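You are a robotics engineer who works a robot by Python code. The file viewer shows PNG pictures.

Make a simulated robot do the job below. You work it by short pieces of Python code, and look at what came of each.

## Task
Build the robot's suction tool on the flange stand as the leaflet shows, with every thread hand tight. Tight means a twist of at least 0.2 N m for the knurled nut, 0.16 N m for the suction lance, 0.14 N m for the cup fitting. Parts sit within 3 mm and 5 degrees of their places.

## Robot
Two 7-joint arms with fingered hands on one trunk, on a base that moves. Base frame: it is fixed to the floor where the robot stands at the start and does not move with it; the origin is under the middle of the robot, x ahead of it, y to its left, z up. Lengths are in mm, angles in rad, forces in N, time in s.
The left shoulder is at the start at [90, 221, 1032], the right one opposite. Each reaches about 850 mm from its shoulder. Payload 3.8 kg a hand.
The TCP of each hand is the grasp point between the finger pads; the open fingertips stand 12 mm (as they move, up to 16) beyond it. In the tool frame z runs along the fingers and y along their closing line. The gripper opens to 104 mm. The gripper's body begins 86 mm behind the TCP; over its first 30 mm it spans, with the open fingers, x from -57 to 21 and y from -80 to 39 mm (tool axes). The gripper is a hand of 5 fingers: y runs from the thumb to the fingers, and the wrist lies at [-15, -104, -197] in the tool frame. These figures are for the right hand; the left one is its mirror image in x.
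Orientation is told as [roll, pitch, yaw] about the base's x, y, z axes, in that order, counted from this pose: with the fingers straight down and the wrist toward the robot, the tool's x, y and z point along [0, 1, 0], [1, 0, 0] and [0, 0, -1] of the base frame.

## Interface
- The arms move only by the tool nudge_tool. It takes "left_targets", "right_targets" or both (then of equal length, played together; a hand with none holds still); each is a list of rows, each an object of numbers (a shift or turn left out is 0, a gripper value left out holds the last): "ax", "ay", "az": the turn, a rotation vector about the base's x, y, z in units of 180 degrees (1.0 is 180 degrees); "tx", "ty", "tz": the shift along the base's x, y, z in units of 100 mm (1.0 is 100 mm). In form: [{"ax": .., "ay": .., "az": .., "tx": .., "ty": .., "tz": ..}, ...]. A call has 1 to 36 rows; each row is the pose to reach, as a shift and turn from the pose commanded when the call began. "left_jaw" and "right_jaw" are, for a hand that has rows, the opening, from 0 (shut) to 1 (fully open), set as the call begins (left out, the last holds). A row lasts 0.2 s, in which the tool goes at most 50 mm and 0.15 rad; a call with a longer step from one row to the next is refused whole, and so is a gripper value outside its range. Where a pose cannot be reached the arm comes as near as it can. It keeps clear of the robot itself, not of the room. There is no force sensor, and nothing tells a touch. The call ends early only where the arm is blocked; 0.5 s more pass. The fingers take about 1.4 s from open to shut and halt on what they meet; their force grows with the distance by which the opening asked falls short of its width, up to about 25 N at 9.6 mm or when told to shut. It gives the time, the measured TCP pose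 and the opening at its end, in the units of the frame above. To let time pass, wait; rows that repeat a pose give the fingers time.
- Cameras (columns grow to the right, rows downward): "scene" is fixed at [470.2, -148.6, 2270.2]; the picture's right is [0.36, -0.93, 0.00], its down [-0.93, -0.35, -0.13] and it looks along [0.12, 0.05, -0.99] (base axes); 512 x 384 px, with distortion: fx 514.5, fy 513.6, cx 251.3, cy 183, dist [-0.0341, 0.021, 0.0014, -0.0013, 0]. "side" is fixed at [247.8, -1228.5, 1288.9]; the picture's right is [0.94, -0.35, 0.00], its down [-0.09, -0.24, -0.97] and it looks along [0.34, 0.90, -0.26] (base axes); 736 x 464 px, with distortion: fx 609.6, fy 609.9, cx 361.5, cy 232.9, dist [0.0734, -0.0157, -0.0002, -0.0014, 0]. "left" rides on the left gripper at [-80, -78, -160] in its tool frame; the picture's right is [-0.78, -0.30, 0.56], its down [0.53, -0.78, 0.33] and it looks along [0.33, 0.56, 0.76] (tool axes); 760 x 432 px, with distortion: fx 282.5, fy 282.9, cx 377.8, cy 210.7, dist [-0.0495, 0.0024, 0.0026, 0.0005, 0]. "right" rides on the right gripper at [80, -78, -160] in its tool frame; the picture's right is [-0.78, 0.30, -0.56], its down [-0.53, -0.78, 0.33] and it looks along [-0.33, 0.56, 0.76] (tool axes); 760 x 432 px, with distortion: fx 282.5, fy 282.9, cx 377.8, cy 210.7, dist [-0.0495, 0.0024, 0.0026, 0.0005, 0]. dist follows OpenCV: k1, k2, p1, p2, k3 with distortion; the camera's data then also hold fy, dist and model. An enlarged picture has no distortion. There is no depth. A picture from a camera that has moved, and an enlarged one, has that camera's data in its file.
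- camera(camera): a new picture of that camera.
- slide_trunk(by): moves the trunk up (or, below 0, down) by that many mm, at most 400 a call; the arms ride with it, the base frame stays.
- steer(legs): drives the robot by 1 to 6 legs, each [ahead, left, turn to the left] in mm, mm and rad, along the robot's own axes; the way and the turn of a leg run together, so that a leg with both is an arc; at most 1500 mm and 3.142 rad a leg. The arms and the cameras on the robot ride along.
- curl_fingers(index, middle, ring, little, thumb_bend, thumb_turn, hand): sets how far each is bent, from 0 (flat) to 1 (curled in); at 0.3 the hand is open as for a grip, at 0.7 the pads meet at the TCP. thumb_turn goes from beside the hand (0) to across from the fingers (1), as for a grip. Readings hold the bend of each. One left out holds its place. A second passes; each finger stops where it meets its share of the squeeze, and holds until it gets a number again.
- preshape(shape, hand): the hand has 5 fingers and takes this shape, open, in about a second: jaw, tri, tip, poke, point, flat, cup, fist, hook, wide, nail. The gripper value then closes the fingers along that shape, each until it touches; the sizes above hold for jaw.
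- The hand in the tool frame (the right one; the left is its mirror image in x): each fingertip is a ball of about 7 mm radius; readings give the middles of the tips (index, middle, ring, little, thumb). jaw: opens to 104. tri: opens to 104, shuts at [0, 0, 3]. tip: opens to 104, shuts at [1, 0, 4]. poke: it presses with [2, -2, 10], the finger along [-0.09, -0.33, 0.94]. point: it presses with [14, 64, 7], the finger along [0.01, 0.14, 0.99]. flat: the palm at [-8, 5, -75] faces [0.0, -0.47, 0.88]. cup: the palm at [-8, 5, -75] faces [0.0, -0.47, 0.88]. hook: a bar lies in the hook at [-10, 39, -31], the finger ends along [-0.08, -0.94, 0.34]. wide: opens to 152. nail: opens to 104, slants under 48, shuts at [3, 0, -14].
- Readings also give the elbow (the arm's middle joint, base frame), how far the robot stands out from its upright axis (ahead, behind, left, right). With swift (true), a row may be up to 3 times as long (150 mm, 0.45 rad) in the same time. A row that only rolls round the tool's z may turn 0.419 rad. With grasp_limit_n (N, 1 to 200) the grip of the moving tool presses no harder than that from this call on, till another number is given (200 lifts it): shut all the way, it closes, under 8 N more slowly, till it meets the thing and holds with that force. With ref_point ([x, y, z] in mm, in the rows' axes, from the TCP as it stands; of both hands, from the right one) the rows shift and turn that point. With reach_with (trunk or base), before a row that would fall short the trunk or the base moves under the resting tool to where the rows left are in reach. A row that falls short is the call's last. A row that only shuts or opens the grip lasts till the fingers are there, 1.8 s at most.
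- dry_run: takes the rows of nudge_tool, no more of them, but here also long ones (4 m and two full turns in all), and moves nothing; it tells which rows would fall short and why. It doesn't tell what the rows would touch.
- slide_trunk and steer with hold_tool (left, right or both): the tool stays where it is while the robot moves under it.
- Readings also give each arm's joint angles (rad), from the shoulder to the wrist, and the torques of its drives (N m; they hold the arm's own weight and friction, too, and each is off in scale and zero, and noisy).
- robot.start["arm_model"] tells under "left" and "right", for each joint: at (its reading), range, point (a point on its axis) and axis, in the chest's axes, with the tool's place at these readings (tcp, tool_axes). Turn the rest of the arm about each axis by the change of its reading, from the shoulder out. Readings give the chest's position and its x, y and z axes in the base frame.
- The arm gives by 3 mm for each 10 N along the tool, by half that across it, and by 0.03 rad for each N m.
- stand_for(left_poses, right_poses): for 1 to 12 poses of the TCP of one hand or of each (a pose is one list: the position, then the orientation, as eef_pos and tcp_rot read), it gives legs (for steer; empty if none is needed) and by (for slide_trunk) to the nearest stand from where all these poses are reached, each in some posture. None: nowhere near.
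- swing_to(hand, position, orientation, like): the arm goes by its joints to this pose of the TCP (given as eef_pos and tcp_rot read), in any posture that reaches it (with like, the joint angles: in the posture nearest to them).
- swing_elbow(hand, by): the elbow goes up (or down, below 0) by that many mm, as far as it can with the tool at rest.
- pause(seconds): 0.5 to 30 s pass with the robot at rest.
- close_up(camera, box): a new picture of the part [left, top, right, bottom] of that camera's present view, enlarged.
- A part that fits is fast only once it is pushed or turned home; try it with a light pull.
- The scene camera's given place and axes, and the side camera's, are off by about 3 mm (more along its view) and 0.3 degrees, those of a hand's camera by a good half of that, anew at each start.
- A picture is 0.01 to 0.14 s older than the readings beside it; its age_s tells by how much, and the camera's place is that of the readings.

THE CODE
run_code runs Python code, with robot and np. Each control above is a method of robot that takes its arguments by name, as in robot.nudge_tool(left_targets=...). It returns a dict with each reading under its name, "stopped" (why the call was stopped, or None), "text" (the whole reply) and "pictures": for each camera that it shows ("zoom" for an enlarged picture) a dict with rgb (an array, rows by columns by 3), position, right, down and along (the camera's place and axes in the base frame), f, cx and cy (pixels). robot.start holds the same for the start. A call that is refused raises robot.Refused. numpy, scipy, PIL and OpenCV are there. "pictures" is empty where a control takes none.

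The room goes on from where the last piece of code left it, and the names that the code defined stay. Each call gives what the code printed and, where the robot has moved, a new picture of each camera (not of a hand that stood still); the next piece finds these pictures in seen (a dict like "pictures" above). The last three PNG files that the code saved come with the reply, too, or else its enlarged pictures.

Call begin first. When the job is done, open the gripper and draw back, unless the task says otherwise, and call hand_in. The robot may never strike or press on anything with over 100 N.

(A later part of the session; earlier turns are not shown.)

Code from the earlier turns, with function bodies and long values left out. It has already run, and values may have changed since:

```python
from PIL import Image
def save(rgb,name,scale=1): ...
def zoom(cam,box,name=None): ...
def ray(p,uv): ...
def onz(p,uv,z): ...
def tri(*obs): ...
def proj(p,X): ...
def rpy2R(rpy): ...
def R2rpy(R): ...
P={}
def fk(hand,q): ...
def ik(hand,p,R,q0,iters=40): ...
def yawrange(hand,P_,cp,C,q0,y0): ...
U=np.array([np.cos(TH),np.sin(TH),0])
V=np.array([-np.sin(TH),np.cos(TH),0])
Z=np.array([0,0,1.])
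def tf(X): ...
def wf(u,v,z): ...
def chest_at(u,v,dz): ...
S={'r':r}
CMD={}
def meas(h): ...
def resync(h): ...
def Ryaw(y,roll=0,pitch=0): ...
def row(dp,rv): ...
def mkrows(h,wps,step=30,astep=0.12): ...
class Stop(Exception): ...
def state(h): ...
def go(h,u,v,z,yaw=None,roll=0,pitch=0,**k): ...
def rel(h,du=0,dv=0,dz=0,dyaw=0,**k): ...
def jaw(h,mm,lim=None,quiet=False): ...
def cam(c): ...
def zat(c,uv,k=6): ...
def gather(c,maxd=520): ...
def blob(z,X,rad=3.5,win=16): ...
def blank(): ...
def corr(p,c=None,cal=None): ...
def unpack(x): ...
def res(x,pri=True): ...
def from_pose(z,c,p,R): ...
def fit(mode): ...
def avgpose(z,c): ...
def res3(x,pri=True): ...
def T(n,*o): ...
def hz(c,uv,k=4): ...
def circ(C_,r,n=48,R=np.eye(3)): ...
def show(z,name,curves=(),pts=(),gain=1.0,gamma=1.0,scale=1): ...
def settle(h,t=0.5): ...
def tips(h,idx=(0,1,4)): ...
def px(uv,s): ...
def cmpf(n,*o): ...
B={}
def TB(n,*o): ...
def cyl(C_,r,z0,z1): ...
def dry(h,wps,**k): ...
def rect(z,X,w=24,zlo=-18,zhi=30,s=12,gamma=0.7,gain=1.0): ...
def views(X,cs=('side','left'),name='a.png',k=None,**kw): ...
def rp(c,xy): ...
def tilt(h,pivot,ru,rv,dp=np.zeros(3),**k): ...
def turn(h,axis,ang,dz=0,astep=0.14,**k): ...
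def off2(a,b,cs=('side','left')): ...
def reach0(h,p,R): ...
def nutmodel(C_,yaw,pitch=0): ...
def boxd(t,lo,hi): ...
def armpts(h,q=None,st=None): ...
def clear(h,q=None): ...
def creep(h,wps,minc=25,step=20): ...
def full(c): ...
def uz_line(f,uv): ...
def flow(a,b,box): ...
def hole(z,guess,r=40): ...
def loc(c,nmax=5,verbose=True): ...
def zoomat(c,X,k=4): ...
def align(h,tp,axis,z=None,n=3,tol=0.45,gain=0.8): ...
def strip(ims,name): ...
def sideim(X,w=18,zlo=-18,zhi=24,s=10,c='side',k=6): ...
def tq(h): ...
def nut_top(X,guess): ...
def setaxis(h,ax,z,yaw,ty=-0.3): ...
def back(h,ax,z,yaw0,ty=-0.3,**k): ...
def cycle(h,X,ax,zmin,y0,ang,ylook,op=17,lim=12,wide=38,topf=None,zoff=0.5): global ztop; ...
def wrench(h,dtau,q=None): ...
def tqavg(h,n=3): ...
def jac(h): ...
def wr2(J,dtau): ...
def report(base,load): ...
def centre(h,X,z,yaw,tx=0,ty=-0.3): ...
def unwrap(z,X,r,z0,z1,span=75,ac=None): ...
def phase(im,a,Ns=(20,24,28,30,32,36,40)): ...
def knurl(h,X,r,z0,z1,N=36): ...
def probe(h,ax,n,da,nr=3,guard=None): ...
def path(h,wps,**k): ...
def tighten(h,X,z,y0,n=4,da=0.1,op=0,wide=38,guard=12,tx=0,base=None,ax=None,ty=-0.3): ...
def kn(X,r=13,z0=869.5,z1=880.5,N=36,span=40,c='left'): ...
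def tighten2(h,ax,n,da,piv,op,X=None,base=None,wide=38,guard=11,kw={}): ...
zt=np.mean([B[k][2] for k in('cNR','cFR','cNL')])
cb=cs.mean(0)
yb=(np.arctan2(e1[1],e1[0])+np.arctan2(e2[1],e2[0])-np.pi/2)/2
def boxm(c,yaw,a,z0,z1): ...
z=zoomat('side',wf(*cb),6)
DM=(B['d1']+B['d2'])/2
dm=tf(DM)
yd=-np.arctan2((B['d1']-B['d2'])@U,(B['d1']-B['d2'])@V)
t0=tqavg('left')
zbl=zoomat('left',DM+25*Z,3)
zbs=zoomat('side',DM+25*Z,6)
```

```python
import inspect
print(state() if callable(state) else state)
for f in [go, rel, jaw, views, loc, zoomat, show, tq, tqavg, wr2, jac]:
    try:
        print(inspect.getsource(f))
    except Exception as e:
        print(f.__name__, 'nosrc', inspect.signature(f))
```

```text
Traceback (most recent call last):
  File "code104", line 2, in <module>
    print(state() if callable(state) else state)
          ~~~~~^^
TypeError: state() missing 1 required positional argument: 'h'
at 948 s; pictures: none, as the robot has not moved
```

```python
print(state('left')); print(state('right'))
print(S['r'].keys())
```

```text
left uvz [ -1.83 102.95 914.5 ] yaw 0.000 err uvz [-0.43 -0.4  -0.5 ] rot(mrad) [-2. -5. -3.] w 37.9
right uvz [-119.64 -278.98 1241.5 ] yaw 0.003 err uvz [0.36 1.02 1.5 ] rot(mrad) [ 5. -2.  3.] w 37.7
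save (rgb, name, scale=1)
zoom (cam, box, name=None)
ray (p, uv)
onz (p, uv, z)
tri (*obs)
proj (p, X)
rpy2R (rpy)
R2rpy (R)
T (n, *o)
least_squares (fun, x0, jac='2-point', bounds=(-inf, inf), method='trf', ftol=1e-08, xtol=1e-08, gtol=1e-08, x_scale=None, loss='linear', f_scale=1.0, diff_step=None, tr_solver=None, tr_options=None, jac_sparsity=None, max_nfev=None, verbose=0, args=(), kwargs=None, callback=None, workers=None)
fk (hand, q)
ik (hand, p, R, q0, iters=40)
yawrange (hand, P_, cp, C, q0, y0)
tf (X)
wf (u, v, z)
chest_at (u, v, dz)
meas (h)
resync (h)
Ryaw (y, roll=0, pitch=0)
row (dp, rv)
mkrows (h, wps, step=30, astep=0.12)
state (h)
path (h, wps, **k)
cam (c)
zat (c, uv, k=6)
blob (z, X, rad=3.5, win=16)
gather (c, maxd=520)
blank ()
corr (p, c=None, cal=None)
unpack (x)
res (x, pri=True)
from_pose (z, c, p, R)
fit (mode)
avgpose (z, c)
res3 (x, pri=True)
hz (c, uv, k=4)
zoomat (c, X, k=4)
circ (C_, r, n=48, R=array([[1., 0., 0.],
       [0., 1., 0.],
       [0., 0., 1.]]))
show (z, name, curves=(), pts=(), gain=1.0, gamma=1.0, scale=1)
settle (h, t=0.5)
tips (h, idx=(0, 1, 4))
px (uv, s)
cmpf (n, *o)
TB (n, *o)
cyl (C_, r, z0, z1)
dry (h, wps, **k)
rect (z, X, w=24, zlo=-18, zhi=30, s=12, gamma=0.7, gain=1.0)
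rp (c, xy)
tilt (h, pivot, ru, rv, dp=array([0., 0., 0.]), **k)
turn (h, axis, ang, dz=0, astep=0.14, **k)
off2 (a, b, cs=('side', 'left'))
reach0 (h, p, R)
nutmodel (C_, yaw, pitch=0)
boxd (t, lo, hi)
armpts (h, q=None, st=None)
clear (h, q=None)
creep (h, wps, minc=25, step=20)
full (c)
uz_line (f, uv)
flow (a, b, box)
hole (z, guess, r=40)
_zoomat (c, X, k=4)
align (h, tp, axis, z=None, n=3, tol=0.45, gain=0.8)
strip (ims, name)
sideim (X, w=18, zlo=-18, zhi=24, s=10, c='side', k=6)
tq (h)
nut_top (X, guess)
setaxis (h, ax, z, yaw, ty=-0.3)
back (h, ax, z, yaw0, ty=-0.3, **k)
cycle (h, X, ax, zmin, y0, ang, ylook, op=17, lim=12, wide=38, topf=None, zoff=0.5)
wrench (h, dtau, q=None)
probe (h, ax, n, da, nr=3, guard=None)
tqavg (h, n=3)
jac (h)
wr2 (J, dtau)
report (base, load)
centre (h, X, z, yaw, tx=0, ty=-0.3)
unwrap (z, X, r, z0, z1, span=75, ac=None)
phase (im, a, Ns=(20, 24, 28, 30, 32, 36, 40))
knurl (h, X, r, z0, z1, N=36)
_path (h, wps, step=30, astep=0.12, jaw=None, lim=None, hold=0, quiet=False)
tighten (h, X, z, y0, n=4, da=0.1, op=0, wide=38, guard=12, tx=0, base=None, ax=None, ty=-0.3)
kn (X, r=13, z0=869.5, z1=880.5, N=36, span=40, c='left')
tighten2 (h, ax, n, da, piv, op, X=None, base=None, wide=38, guard=11, kw={})
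boxm (c, yaw, a, z0, z1)
dict_keys(['stopped', 'text', 'clock', 'left_eef_pos', 'left_tcp_rot', 'left_grip_width', 'left_shape', 'left_bend', 'left_fingertips', 'left_joint angles', 'left_joint torques', 'left_elbow', 'right_eef_pos', 'right_tcp_rot', 'right_grip_width', 'right_shape', 'right_bend', 'right_fingertips', 'right_joint angles', 'right_joint torques', 'right_elbow', "left joints allow a turn about the tool's z of", 'trunk travel left (down, up)', 'robot x, y, heading', 'stands out', 'chest position', 'chest axes', 'pictures'])
at 948 s; pictures: none, as the robot has not moved
```

```python
t0=tqavg('left');J=jac('left')
print(tf(CMD['left'][0]))
for i in range(4):
    rel('left',dz=-2,hold=1)
    t=tqavg('left',2);print(i,np.round(wr2(J,t-t0),2),np.round(t-t0,2))
DM_=wf(-1.5,102.96,864.3)
views(DM_,cs=('side','left'),name='a.png',w=32,zlo=-10,zhi=40,s=9)
```

```text
[ -1.4  103.36 915.  ]
left uvz [ -1.05 103.16 912.2 ] yaw 0.000 err uvz [ 0.36 -0.2  -0.8 ] rot(mrad) [-2. -5. -3.] w 38.0
0 [ 0.19 -0.72  0.38  0.01 -0.01  0.11] [-0.15 -0.49  0.37  0.1  -0.08  0.07  0.12]
left uvz [ -1.35 101.68 908.9 ] yaw 0.000 err uvz [ 0.06 -1.67 -2.1 ] rot(mrad) [-1. -5. -3.] w 38.2
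1 [ 0.56 -0.78  0.03  0.   -0.01  0.11] [ 0.18 -0.27  0.12 -0.05 -0.08  0.12  0.12]
left uvz [ -0.63 102.42 908.1 ] yaw 0.001 err uvz [ 0.78 -0.94 -0.9 ] rot(mrad) [-3. -6. -2.] w 38.2
2 [ 0.67 -0.69 -1.02  0.   -0.01  0.06] [-0.55 -0.28 -0.13 -0.03 -0.01  0.12  0.07]
left uvz [ -0.63 102.42 907.7 ] yaw 0.001 err uvz [ 0.78 -0.94  0.7 ] rot(mrad) [-3. -6. -2.] w 38.5
3 [ 1.42 -0.51 -3.77 -0.    0.01  0.04] [-1.19 -0.09 -1.25 -0.46  0.18  0.12  0.04]
at 952 s; pictures: scene, left, side, a.png
```

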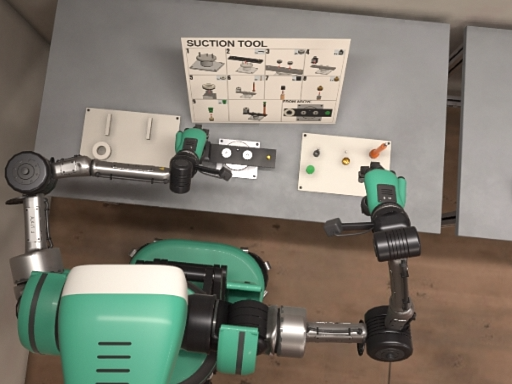

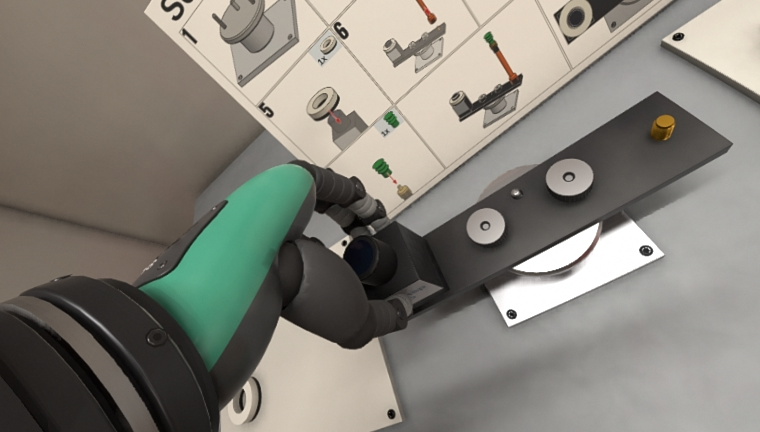

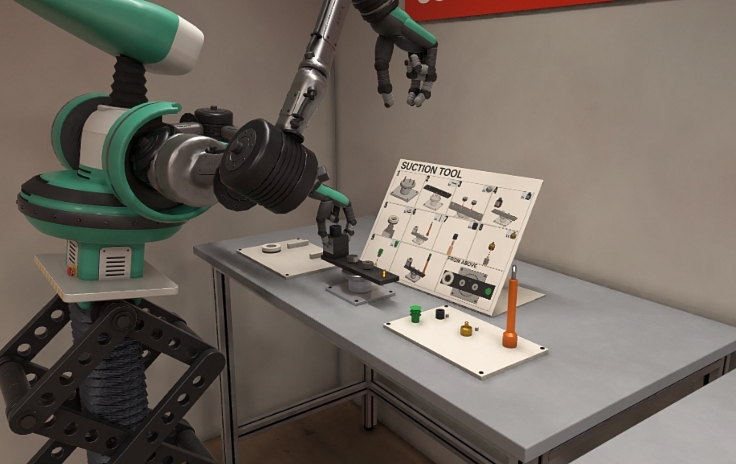

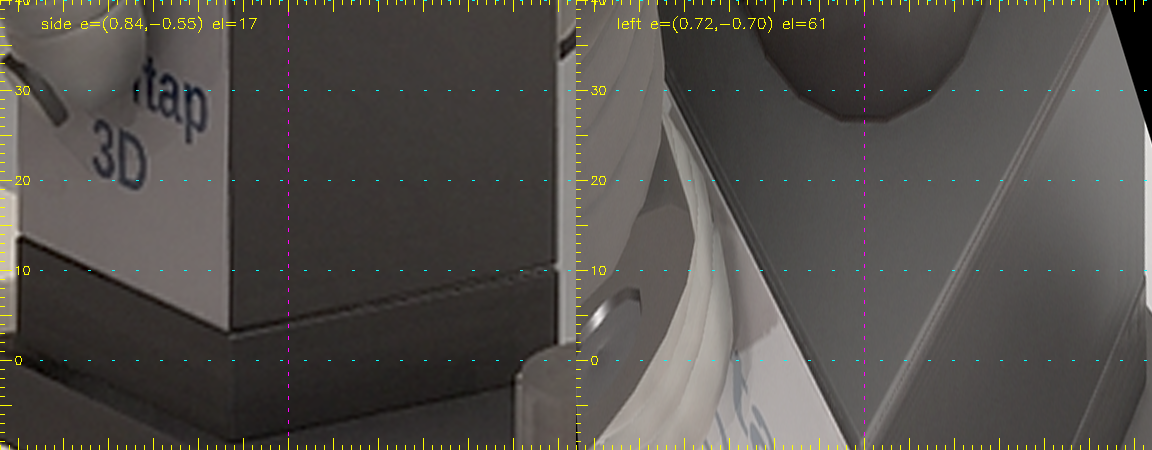

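```python
z=zoomat('side',wf(-1.5,102.96,890),6)
show(z,'a.png',curves=boxm(DM_,0,22,864.3,913.3),gamma=0.6,scale=1.5)
z=zoomat('left',wf(-1.5,102.96,890),3)
show(z,'b.png',curves=boxm(DM_,0,22,864.3,913.3),gamma=0.6,scale=1.5)
```

```text
at 952 s; pictures: a.png, b.png
```

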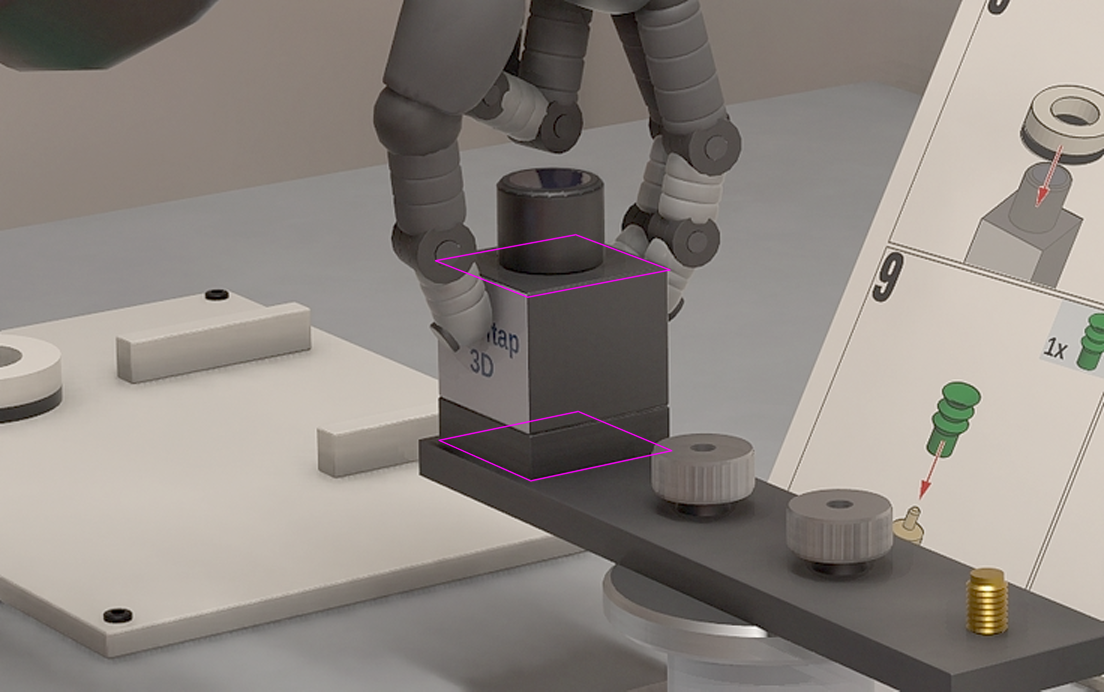

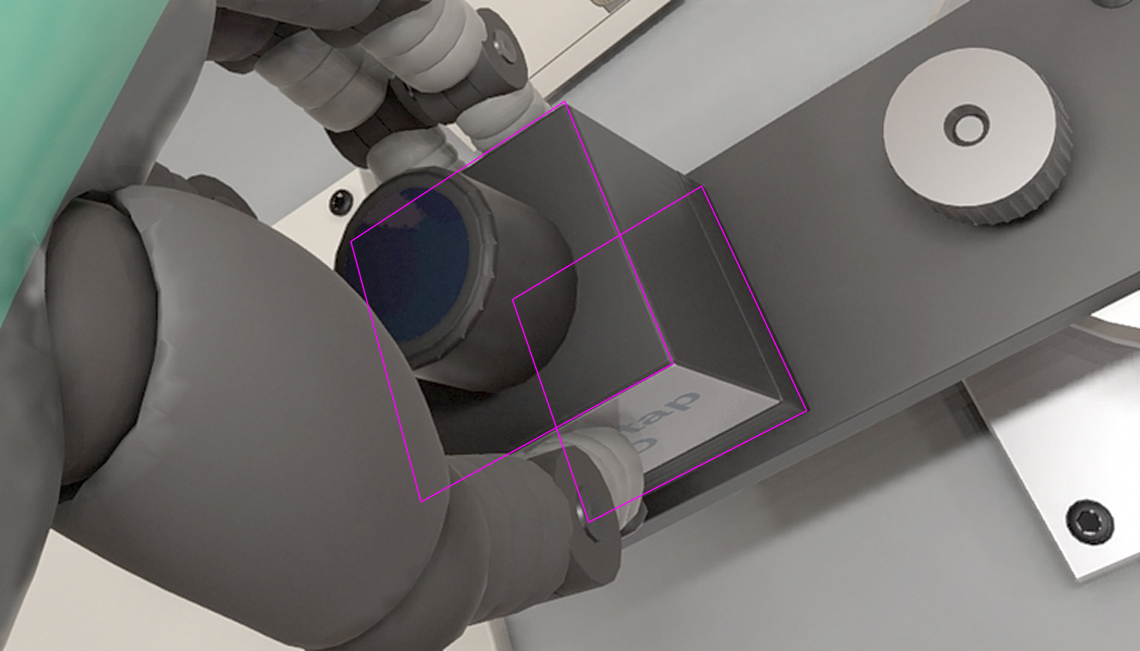

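```python
for i in range(2):
    rel('left',dz=-1.5,hold=1)
    t=tqavg('left',2);print(i,np.round(wr2(J,t-t0),2),np.round(t-t0,2))
views(DM_+np.array([0,0,0]),cs=('side',),name='a.png',w=36,zlo=-14,zhi=52,s=12,gamma=0.5)
print(S['r']['left_fingertips'])
```

```text
left uvz [ -0.75 103.49 908.1 ] yaw 0.001 err uvz [0.65 0.13 2.6 ] rot(mrad) [-4. -8. -2.] w 39.1
0 [-0.06 -1.1  -5.39 -0.02  0.01 -0.05] [-2.52  0.02 -1.8   0.45  0.64  0.28 -0.05]
left uvz [ -0.56 103.44 907.8 ] yaw 0.001 err uvz [0.85 0.08 3.8 ] rot(mrad) [-4. -8. -2.] w 39.2
1 [ 0.84 -1.05 -8.39 -0.01  0.01  0.03] [-3.44 -0.2  -2.97 -0.07  0.8   0.22  0.  ]
[[-9.0, 26.0, 4.4], [8.9, 26.3, 3.9], [24.7, -3.8, -66.5], [37.1, -6.2, -70.9], [-0.2, -28.4, 3.0]]
at 954 s; pictures: scene, side, a.png
```

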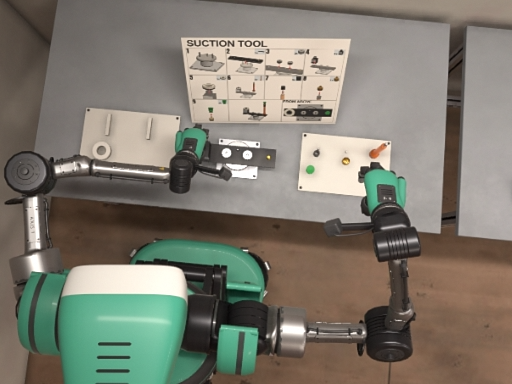

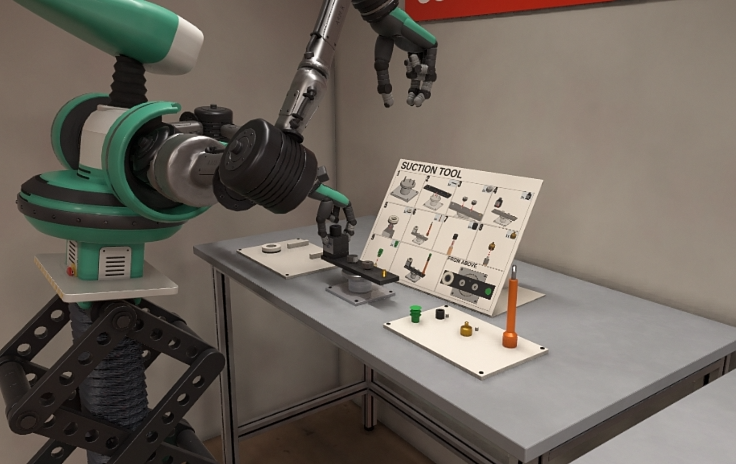

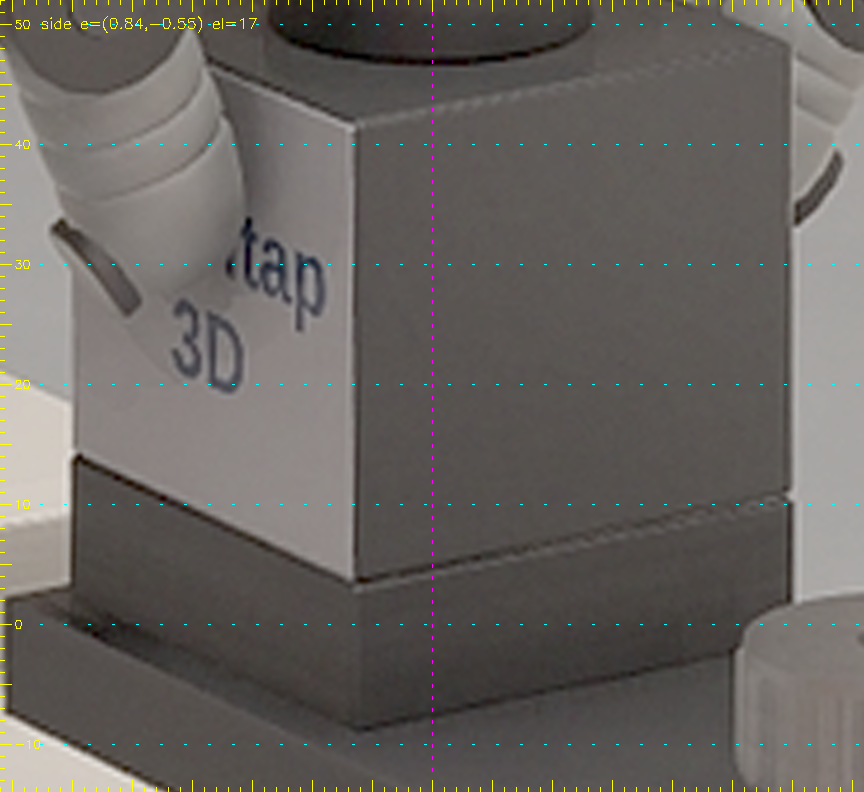

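```python
rel('left',dz=4,hold=1);t=tqavg('left',2);print(np.round(wr2(J,t-t0),2))
for i in range(2):
    rel('left',dz=1.5,hold=1)
    t=tqavg('left',2);print(i,np.round(wr2(J,t-t0),2),np.round(t-t0,2))
views(DM_+np.array([0,0,0]),cs=('side',),name='a.png',w=36,zlo=-14,zhi=52,s=12,gamma=0.5)
```

```text
left uvz [ -0.75 103.49 908.3 ] yaw 0.002 err uvz [0.65 0.13 0.3 ] rot(mrad) [-4. -4. -1.] w 39.2
[-1.62 -1.09 -1.08 -0.    0.    0.04]
left uvz [  0.35 102.57 907.8 ] yaw 0.000 err uvz [ 1.75 -0.79 -1.7 ] rot(mrad) [-2. -2. -3.] w 39.2
0 [ 0.57 -0.22  1.78 -0.01  0.   -0.02] [ 0.75  0.31  0.96 -0.1  -0.27  0.11  0.02]
left uvz [  0.57 102.61 908.3 ] yaw 0.000 err uvz [ 1.97 -0.75 -2.7 ] rot(mrad) [-2. -2. -3.] w 38.6
1 [ 1.78 -0.17  3.98 -0.02  0.02  0.01] [ 1.75  0.71  2.3  -0.78 -0.69  0.15  0.1 ]
at 956 s; pictures: scene, side, a.png
```

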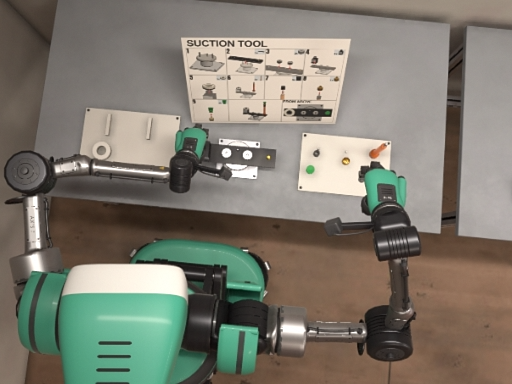

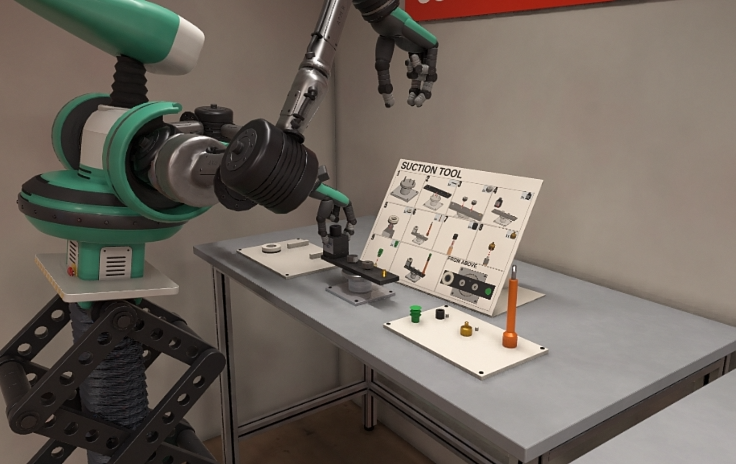

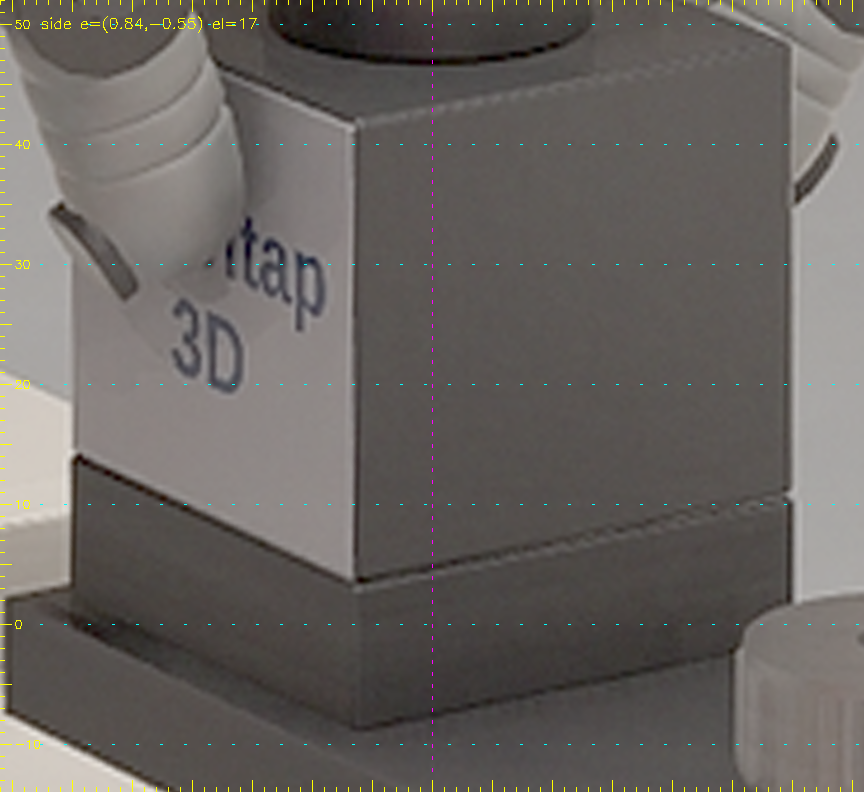

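```python
rel('left',dz=-7,hold=1);t=tqavg('left',2);print(np.round(wr2(J,t-t0),2))
rel('left',dz=4,hold=1)
jaw('left',66)
rel('left',dz=70)
z=zoomat('side',wf(-1.5,102.96,890),6)
show(z,'a.png',curves=boxm(DM_,0,22,864.3,913.3)+cyl(DM_,13.3,913.3,936),gamma=0.6,scale=1.5)
z=zoomat('side',wf(100,0,960),2.5)
show(z,'b.png',gamma=0.9,scale=1.5)
```

```text
left uvz [  0.01 102.86 909.1 ] yaw 0.001 err uvz [ 1.42 -0.49  5.1 ] rot(mrad) [-5. -6. -2.] w 39.2
[ 0.23 -1.03 -5.44  0.   -0.    0.04]
left uvz [ -1.48 102.34 907.1 ] yaw 0.000 err uvz [-0.08 -1.01 -0.9 ] rot(mrad) [-4. -3. -3.] w 39.0
left uvz [ -0.63 103.56 907.2 ] yaw 0.002 err uvz [ 0.78  0.2  -0.8 ] rot(mrad) [-4. -3. -1.] w 66.3 [[-8.5, 38.7, 4.0], [9.3, 40.6, 3.5], [24.5, -6.9, -56.2], [36.3, -7.9, -62.0], [-0.7, -42.5, 3.1]]
left uvz [  0.63 102.07 977.7 ] yaw 0.002 err uvz [ 2.03 -1.28 -0.3 ] rot(mrad) [-4. -3. -1.] w 66.3
at 961 s; pictures: scene, left, side, a.png, b.png
```

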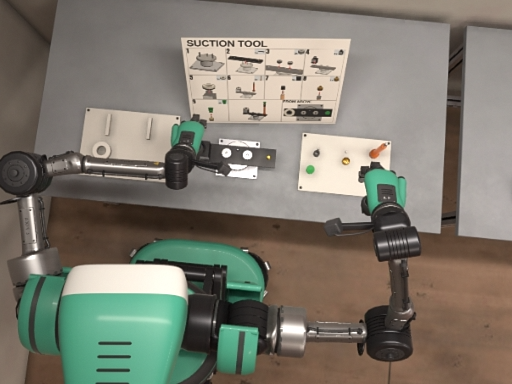

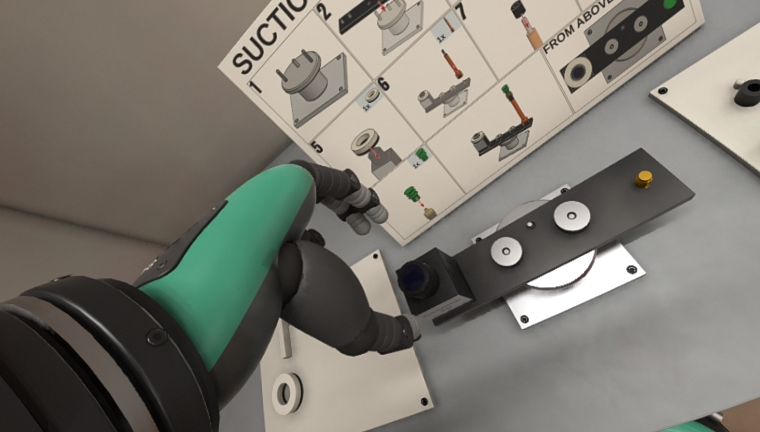

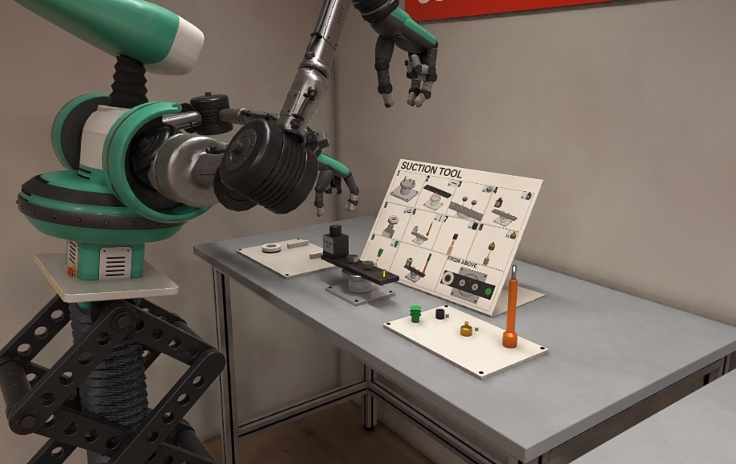

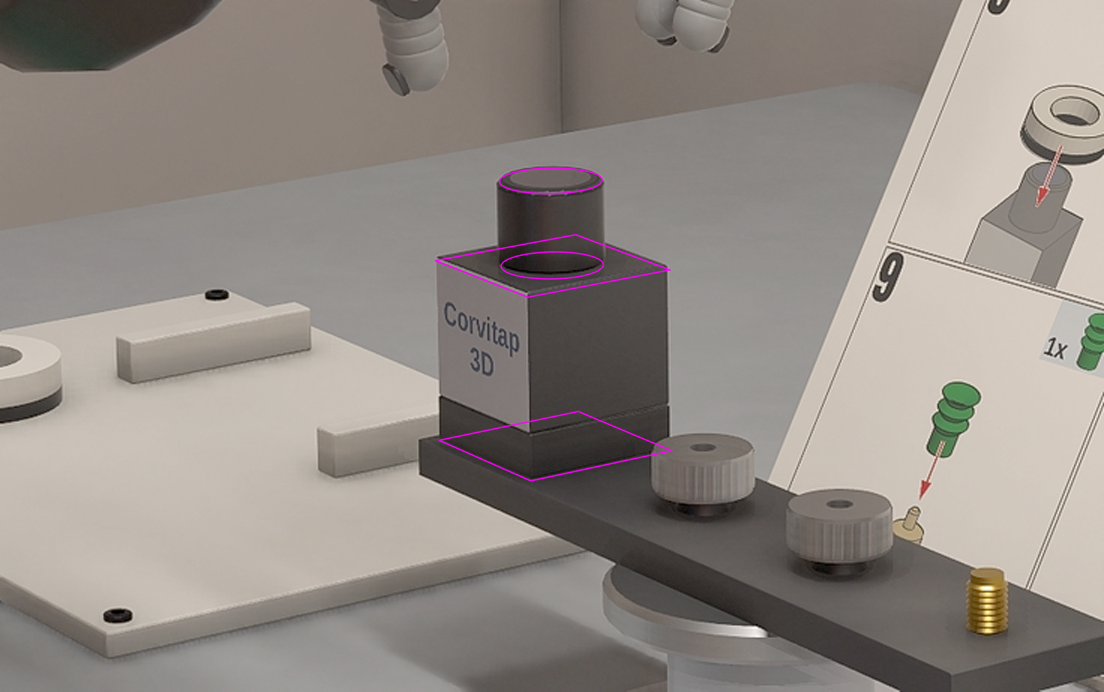

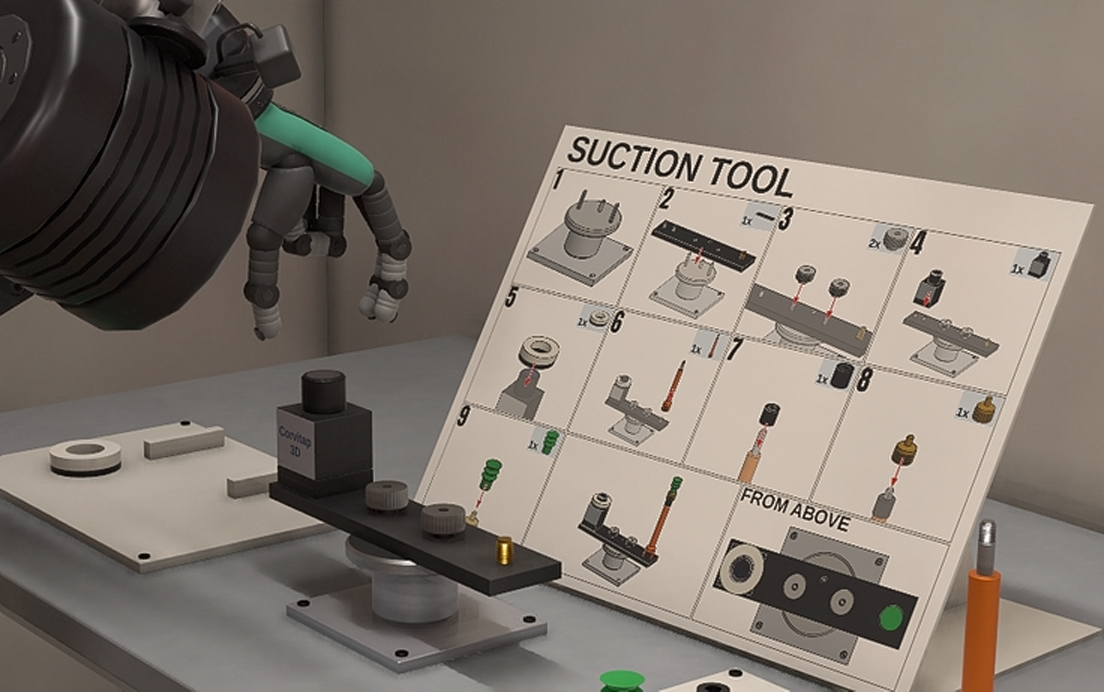

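```python
hp=loc('left')
z=zoomat('left',wf(-1.5,102.96,925),5)
show(z,'a.png',curves=cyl(DM_,13.3,914,936)+boxm(DM_,0,22,864.3,914),gamma=0.6,scale=1.5)
z=robot.close_up(camera='side',box=[365,195,465,265])['pictures']['zoom'];Image.fromarray(z['rgb']).resize((1104,696),Image.BICUBIC).save('b.png')
z=robot.close_up(camera='left',box=[310,60,550,196])['pictures']['zoom'];Image.fromarray(z['rgb']).resize((1140,648),Image.BICUBIC).save('c.png')
```

```text
loc left ['sNL', 'sNR', 'lNR', 'lFR', 'rFL'] rms 0.02 tcp [  0.42 102.55 977.86] vs cmd [ 1.82 -0.81 -0.14]
at 961 s; pictures: a.png, b.png, c.png
```

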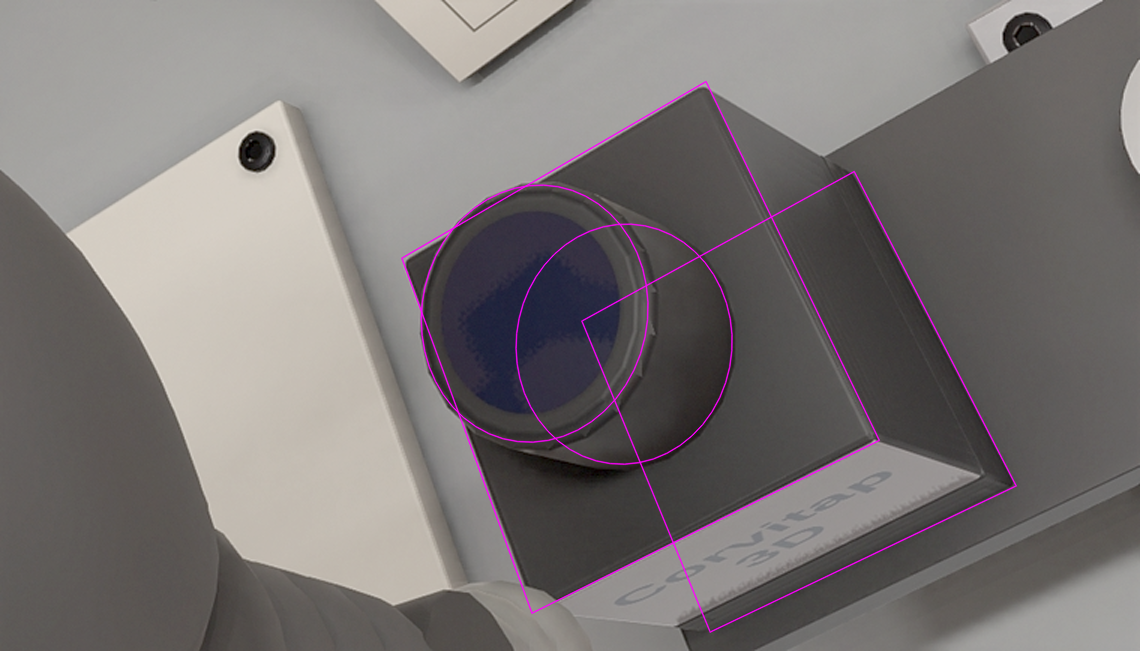

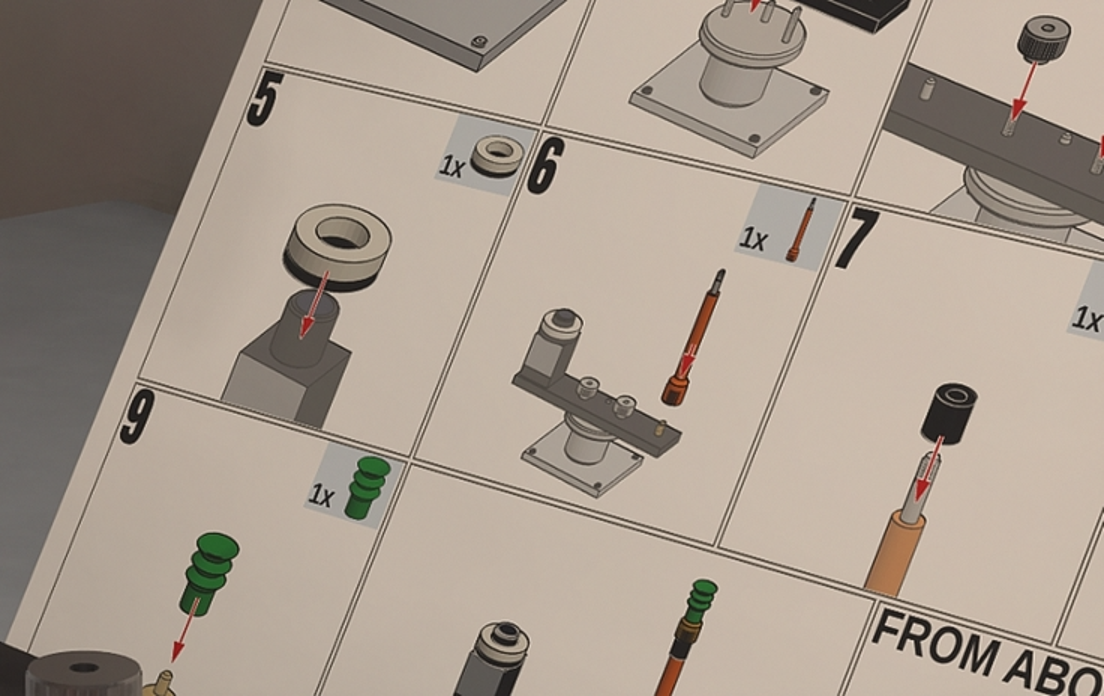

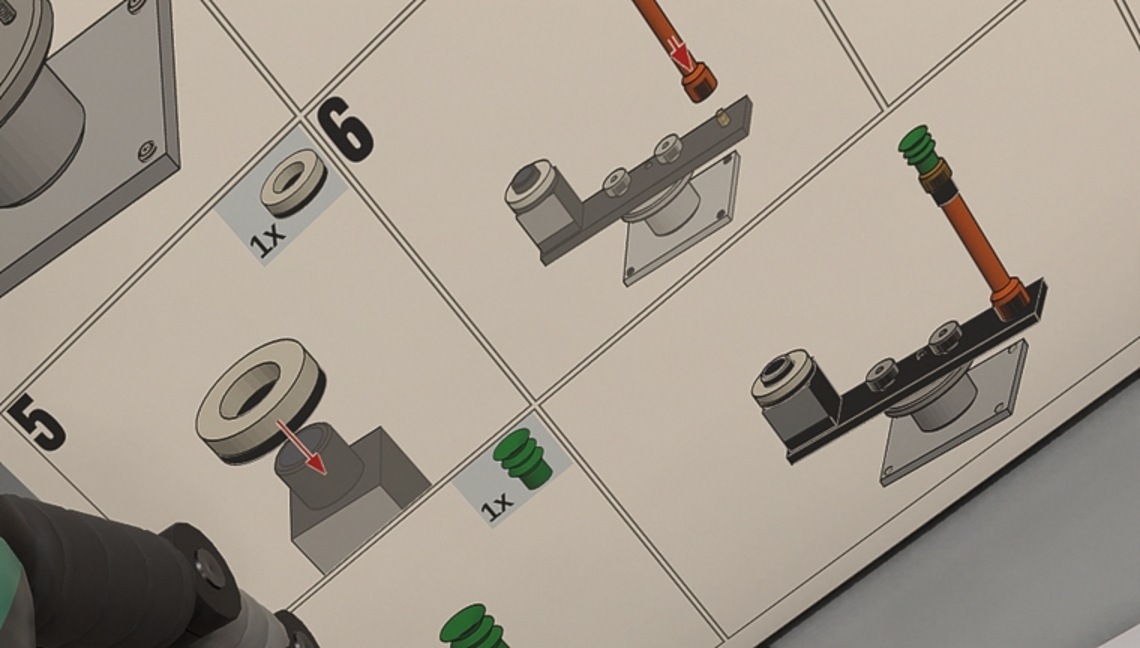

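```python
LENS=wf(-1.7,102.9,936)
print(dry('left',[(wf(-18,399,960),Ryaw(0)),(wf(-18,399,822),Ryaw(0))]))
path('left',[(wf(-18,200,985),Ryaw(0)),(wf(-18,399,960),Ryaw(0)),(wf(-18,399,880),Ryaw(0))],jaw=68/104)
hp=loc('left')
X=P['ring'];print(tf(X))
z=zoomat('left',X,5);show(z,'a.png',curves=cyl(X,23.5,808,821.8)+[circ(X,14)],scale=1.5);zl=z
z=zoomat('side',X,6);show(z,'b.png',curves=cyl(X,23.5,808,821.8)+[circ(X,14)],scale=1.5);zs=z
print(clear('left'))
```

```text
every row is in reach
left fingertips at the last pose, as now bent (base frame): [[615.0, 362.0, 817.0], [611.0, 380.0, 817.0], [562.0, 383.0, 877.0], [558.0, 393.0, 883.0], [535.0, 350.0, 818.0]]
None
left uvz [-16.61 400.79 880.5 ] yaw 0.002 err uvz [1.39 1.79 0.5 ] rot(mrad) [-4. -3.  2.] w 67.8
loc left ['lNL', 'lFR'] rms 0.01 tcp [-16.8  400.74 880.6 ] vs cmd [1.2  1.74 0.6 ]
[-17.99 399.14 821.77]
sh [-425.  373. 1142.] el [-344.  655. 1129.] wr [-122.  417. 1076.] {'upper': 130, 'elbow': 110, 'fore': 145, 'wrist': 221, 'hand': 29, 'cam': 209}
at 964 s; pictures: scene, left, side, a.png, b.png
```

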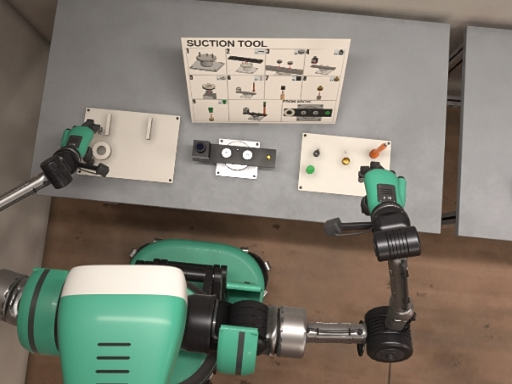

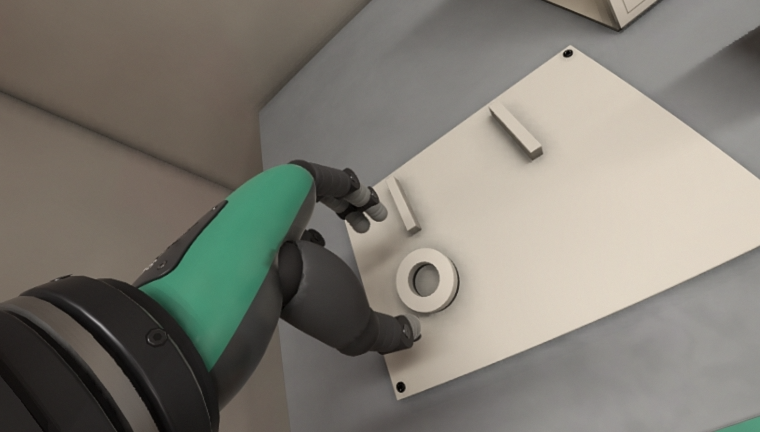

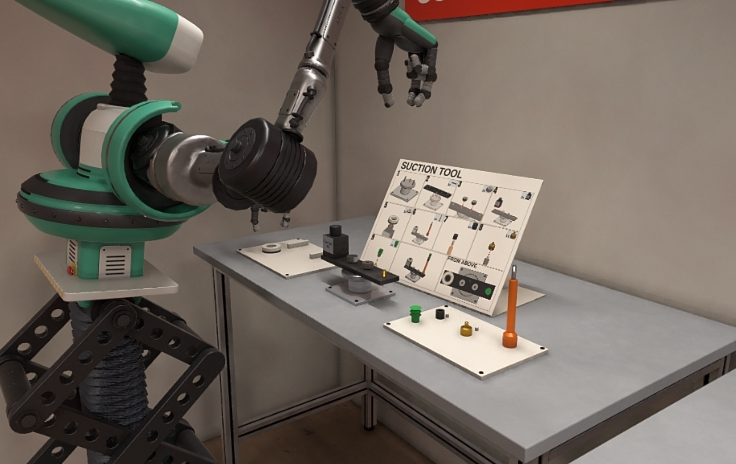

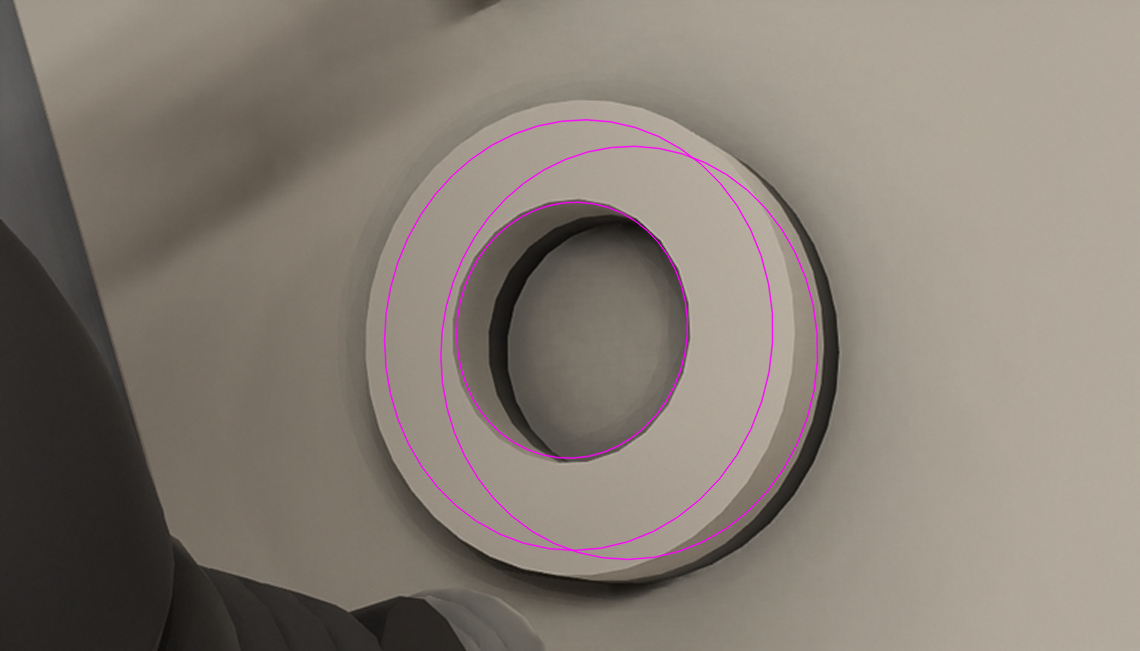

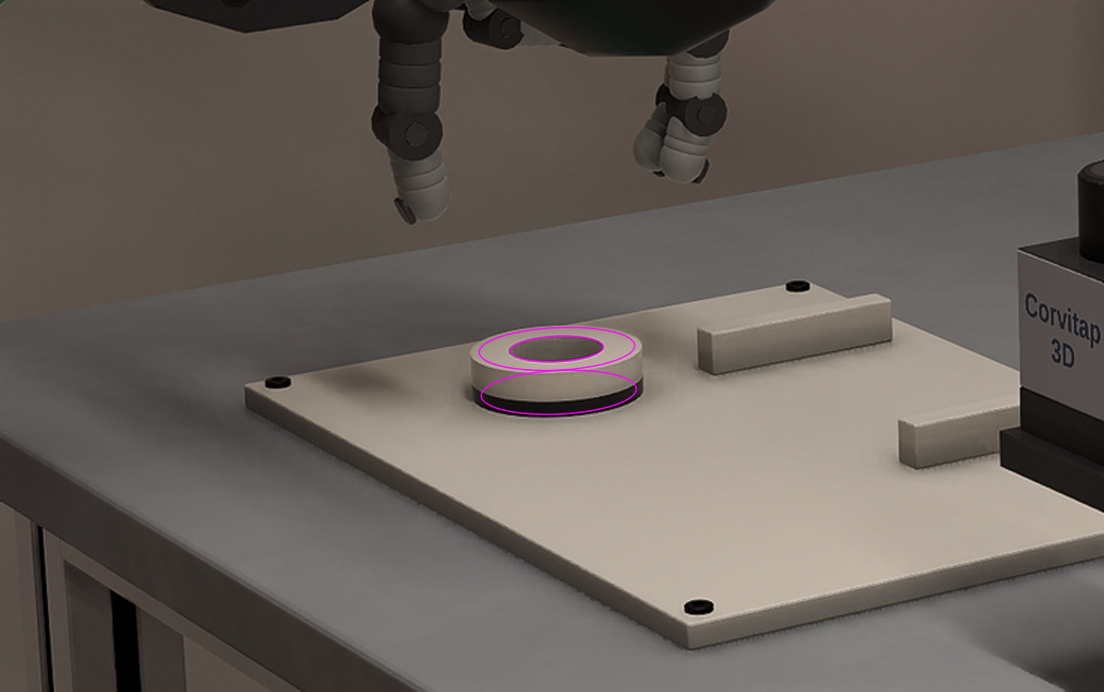

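```python
print('ledge near end top', tf(onz(zs,px((699,331),1.5),820)),tf(onz(zs,px((713,334),1.5),820)), 'bottom',tf(onz(zs,px((699,369),1.5),808)),tf(onz(zs,px((713,373),1.5),808)))
RING=P['ring'].copy()
print(dry('left',[(wf(-18,399,880),Ryaw(0.5)),(wf(-18,399,821),Ryaw(0.5))]))
```

```text
ledge near end top [ 29.26 395.43 820.  ] [ 31.11 389.9  820.  ] bottom [ 28.49 394.9  808.  ] [ 29.84 388.49 808.  ]
every row is in reach
left fingertips at the last pose, as now bent (base frame): [[611.0, 383.0, 816.0], [598.0, 396.0, 816.0], [553.0, 374.0, 876.0], [544.0, 381.0, 882.0], [545.0, 332.0, 817.0]]
None
at 964 s; pictures: scene, side
```

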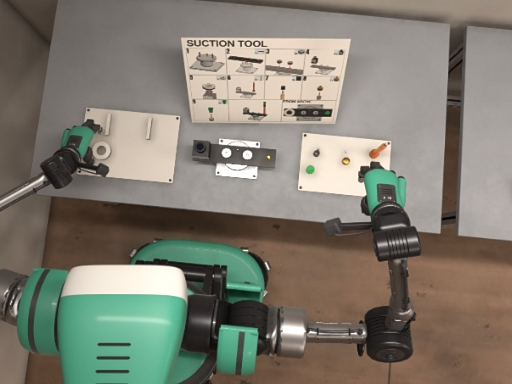

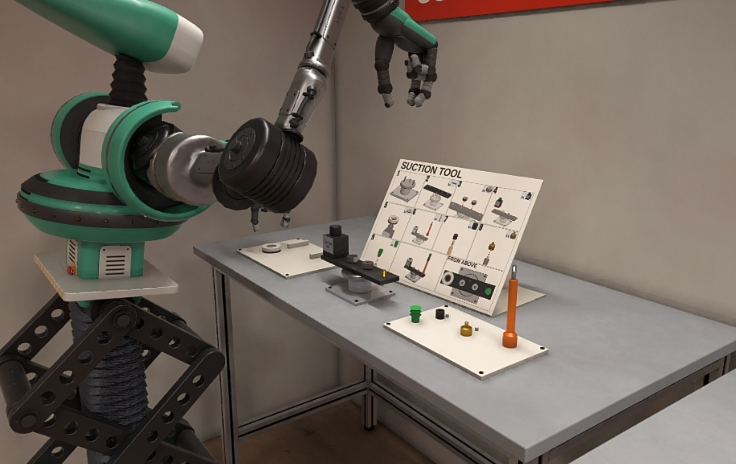

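```python
jaw('left',64)
ax=centre('left',RING,845,0.45,ty=0.5)
rel('left',dz=-23.5,step=8,hold=1)
hp=loc('left')
print([tf(t) for t in tips('left')])
z=zoomat('side',RING,6);show(z,'b.png',curves=cyl(RING,26,808,821.8),scale=1.5)
z=zoomat('left',RING,3);show(z,'a.png',curves=cyl(RING,26,808,821.8),scale=1.5)
```

```text
left uvz [-16.81 400.85 880.4 ] yaw 0.002 err uvz [1.19 1.85 0.4 ] rot(mrad) [-4. -3.  2.] w 64.6 [[-9.3, 38.9, 4.3], [8.8, 40.2, 4.1], [24.5, -6.9, -56.2], [36.3, -7.9, -62.0], [0.1, -40.1, 1.8]]
centred, left over [0.25 0.09 0.17]
left uvz [-17.54 398.56 820.4 ] yaw 0.442 err uvz [-0.18 -0.04 -1.44] rot(mrad) [-0. -4. -8.] w 64.6
loc left ['lNL', 'lFL'] rms 0.02 tcp [-18.16 399.38 821.86] vs cmd [-0.81  0.78  0.02]
[array([ 21.62, 406.79, 816.27]), array([ 15.05, 423.71, 816.44]), array([-53.82, 381.49, 818.44])]
at 968 s; pictures: scene, left, side, b.png, a.png
```

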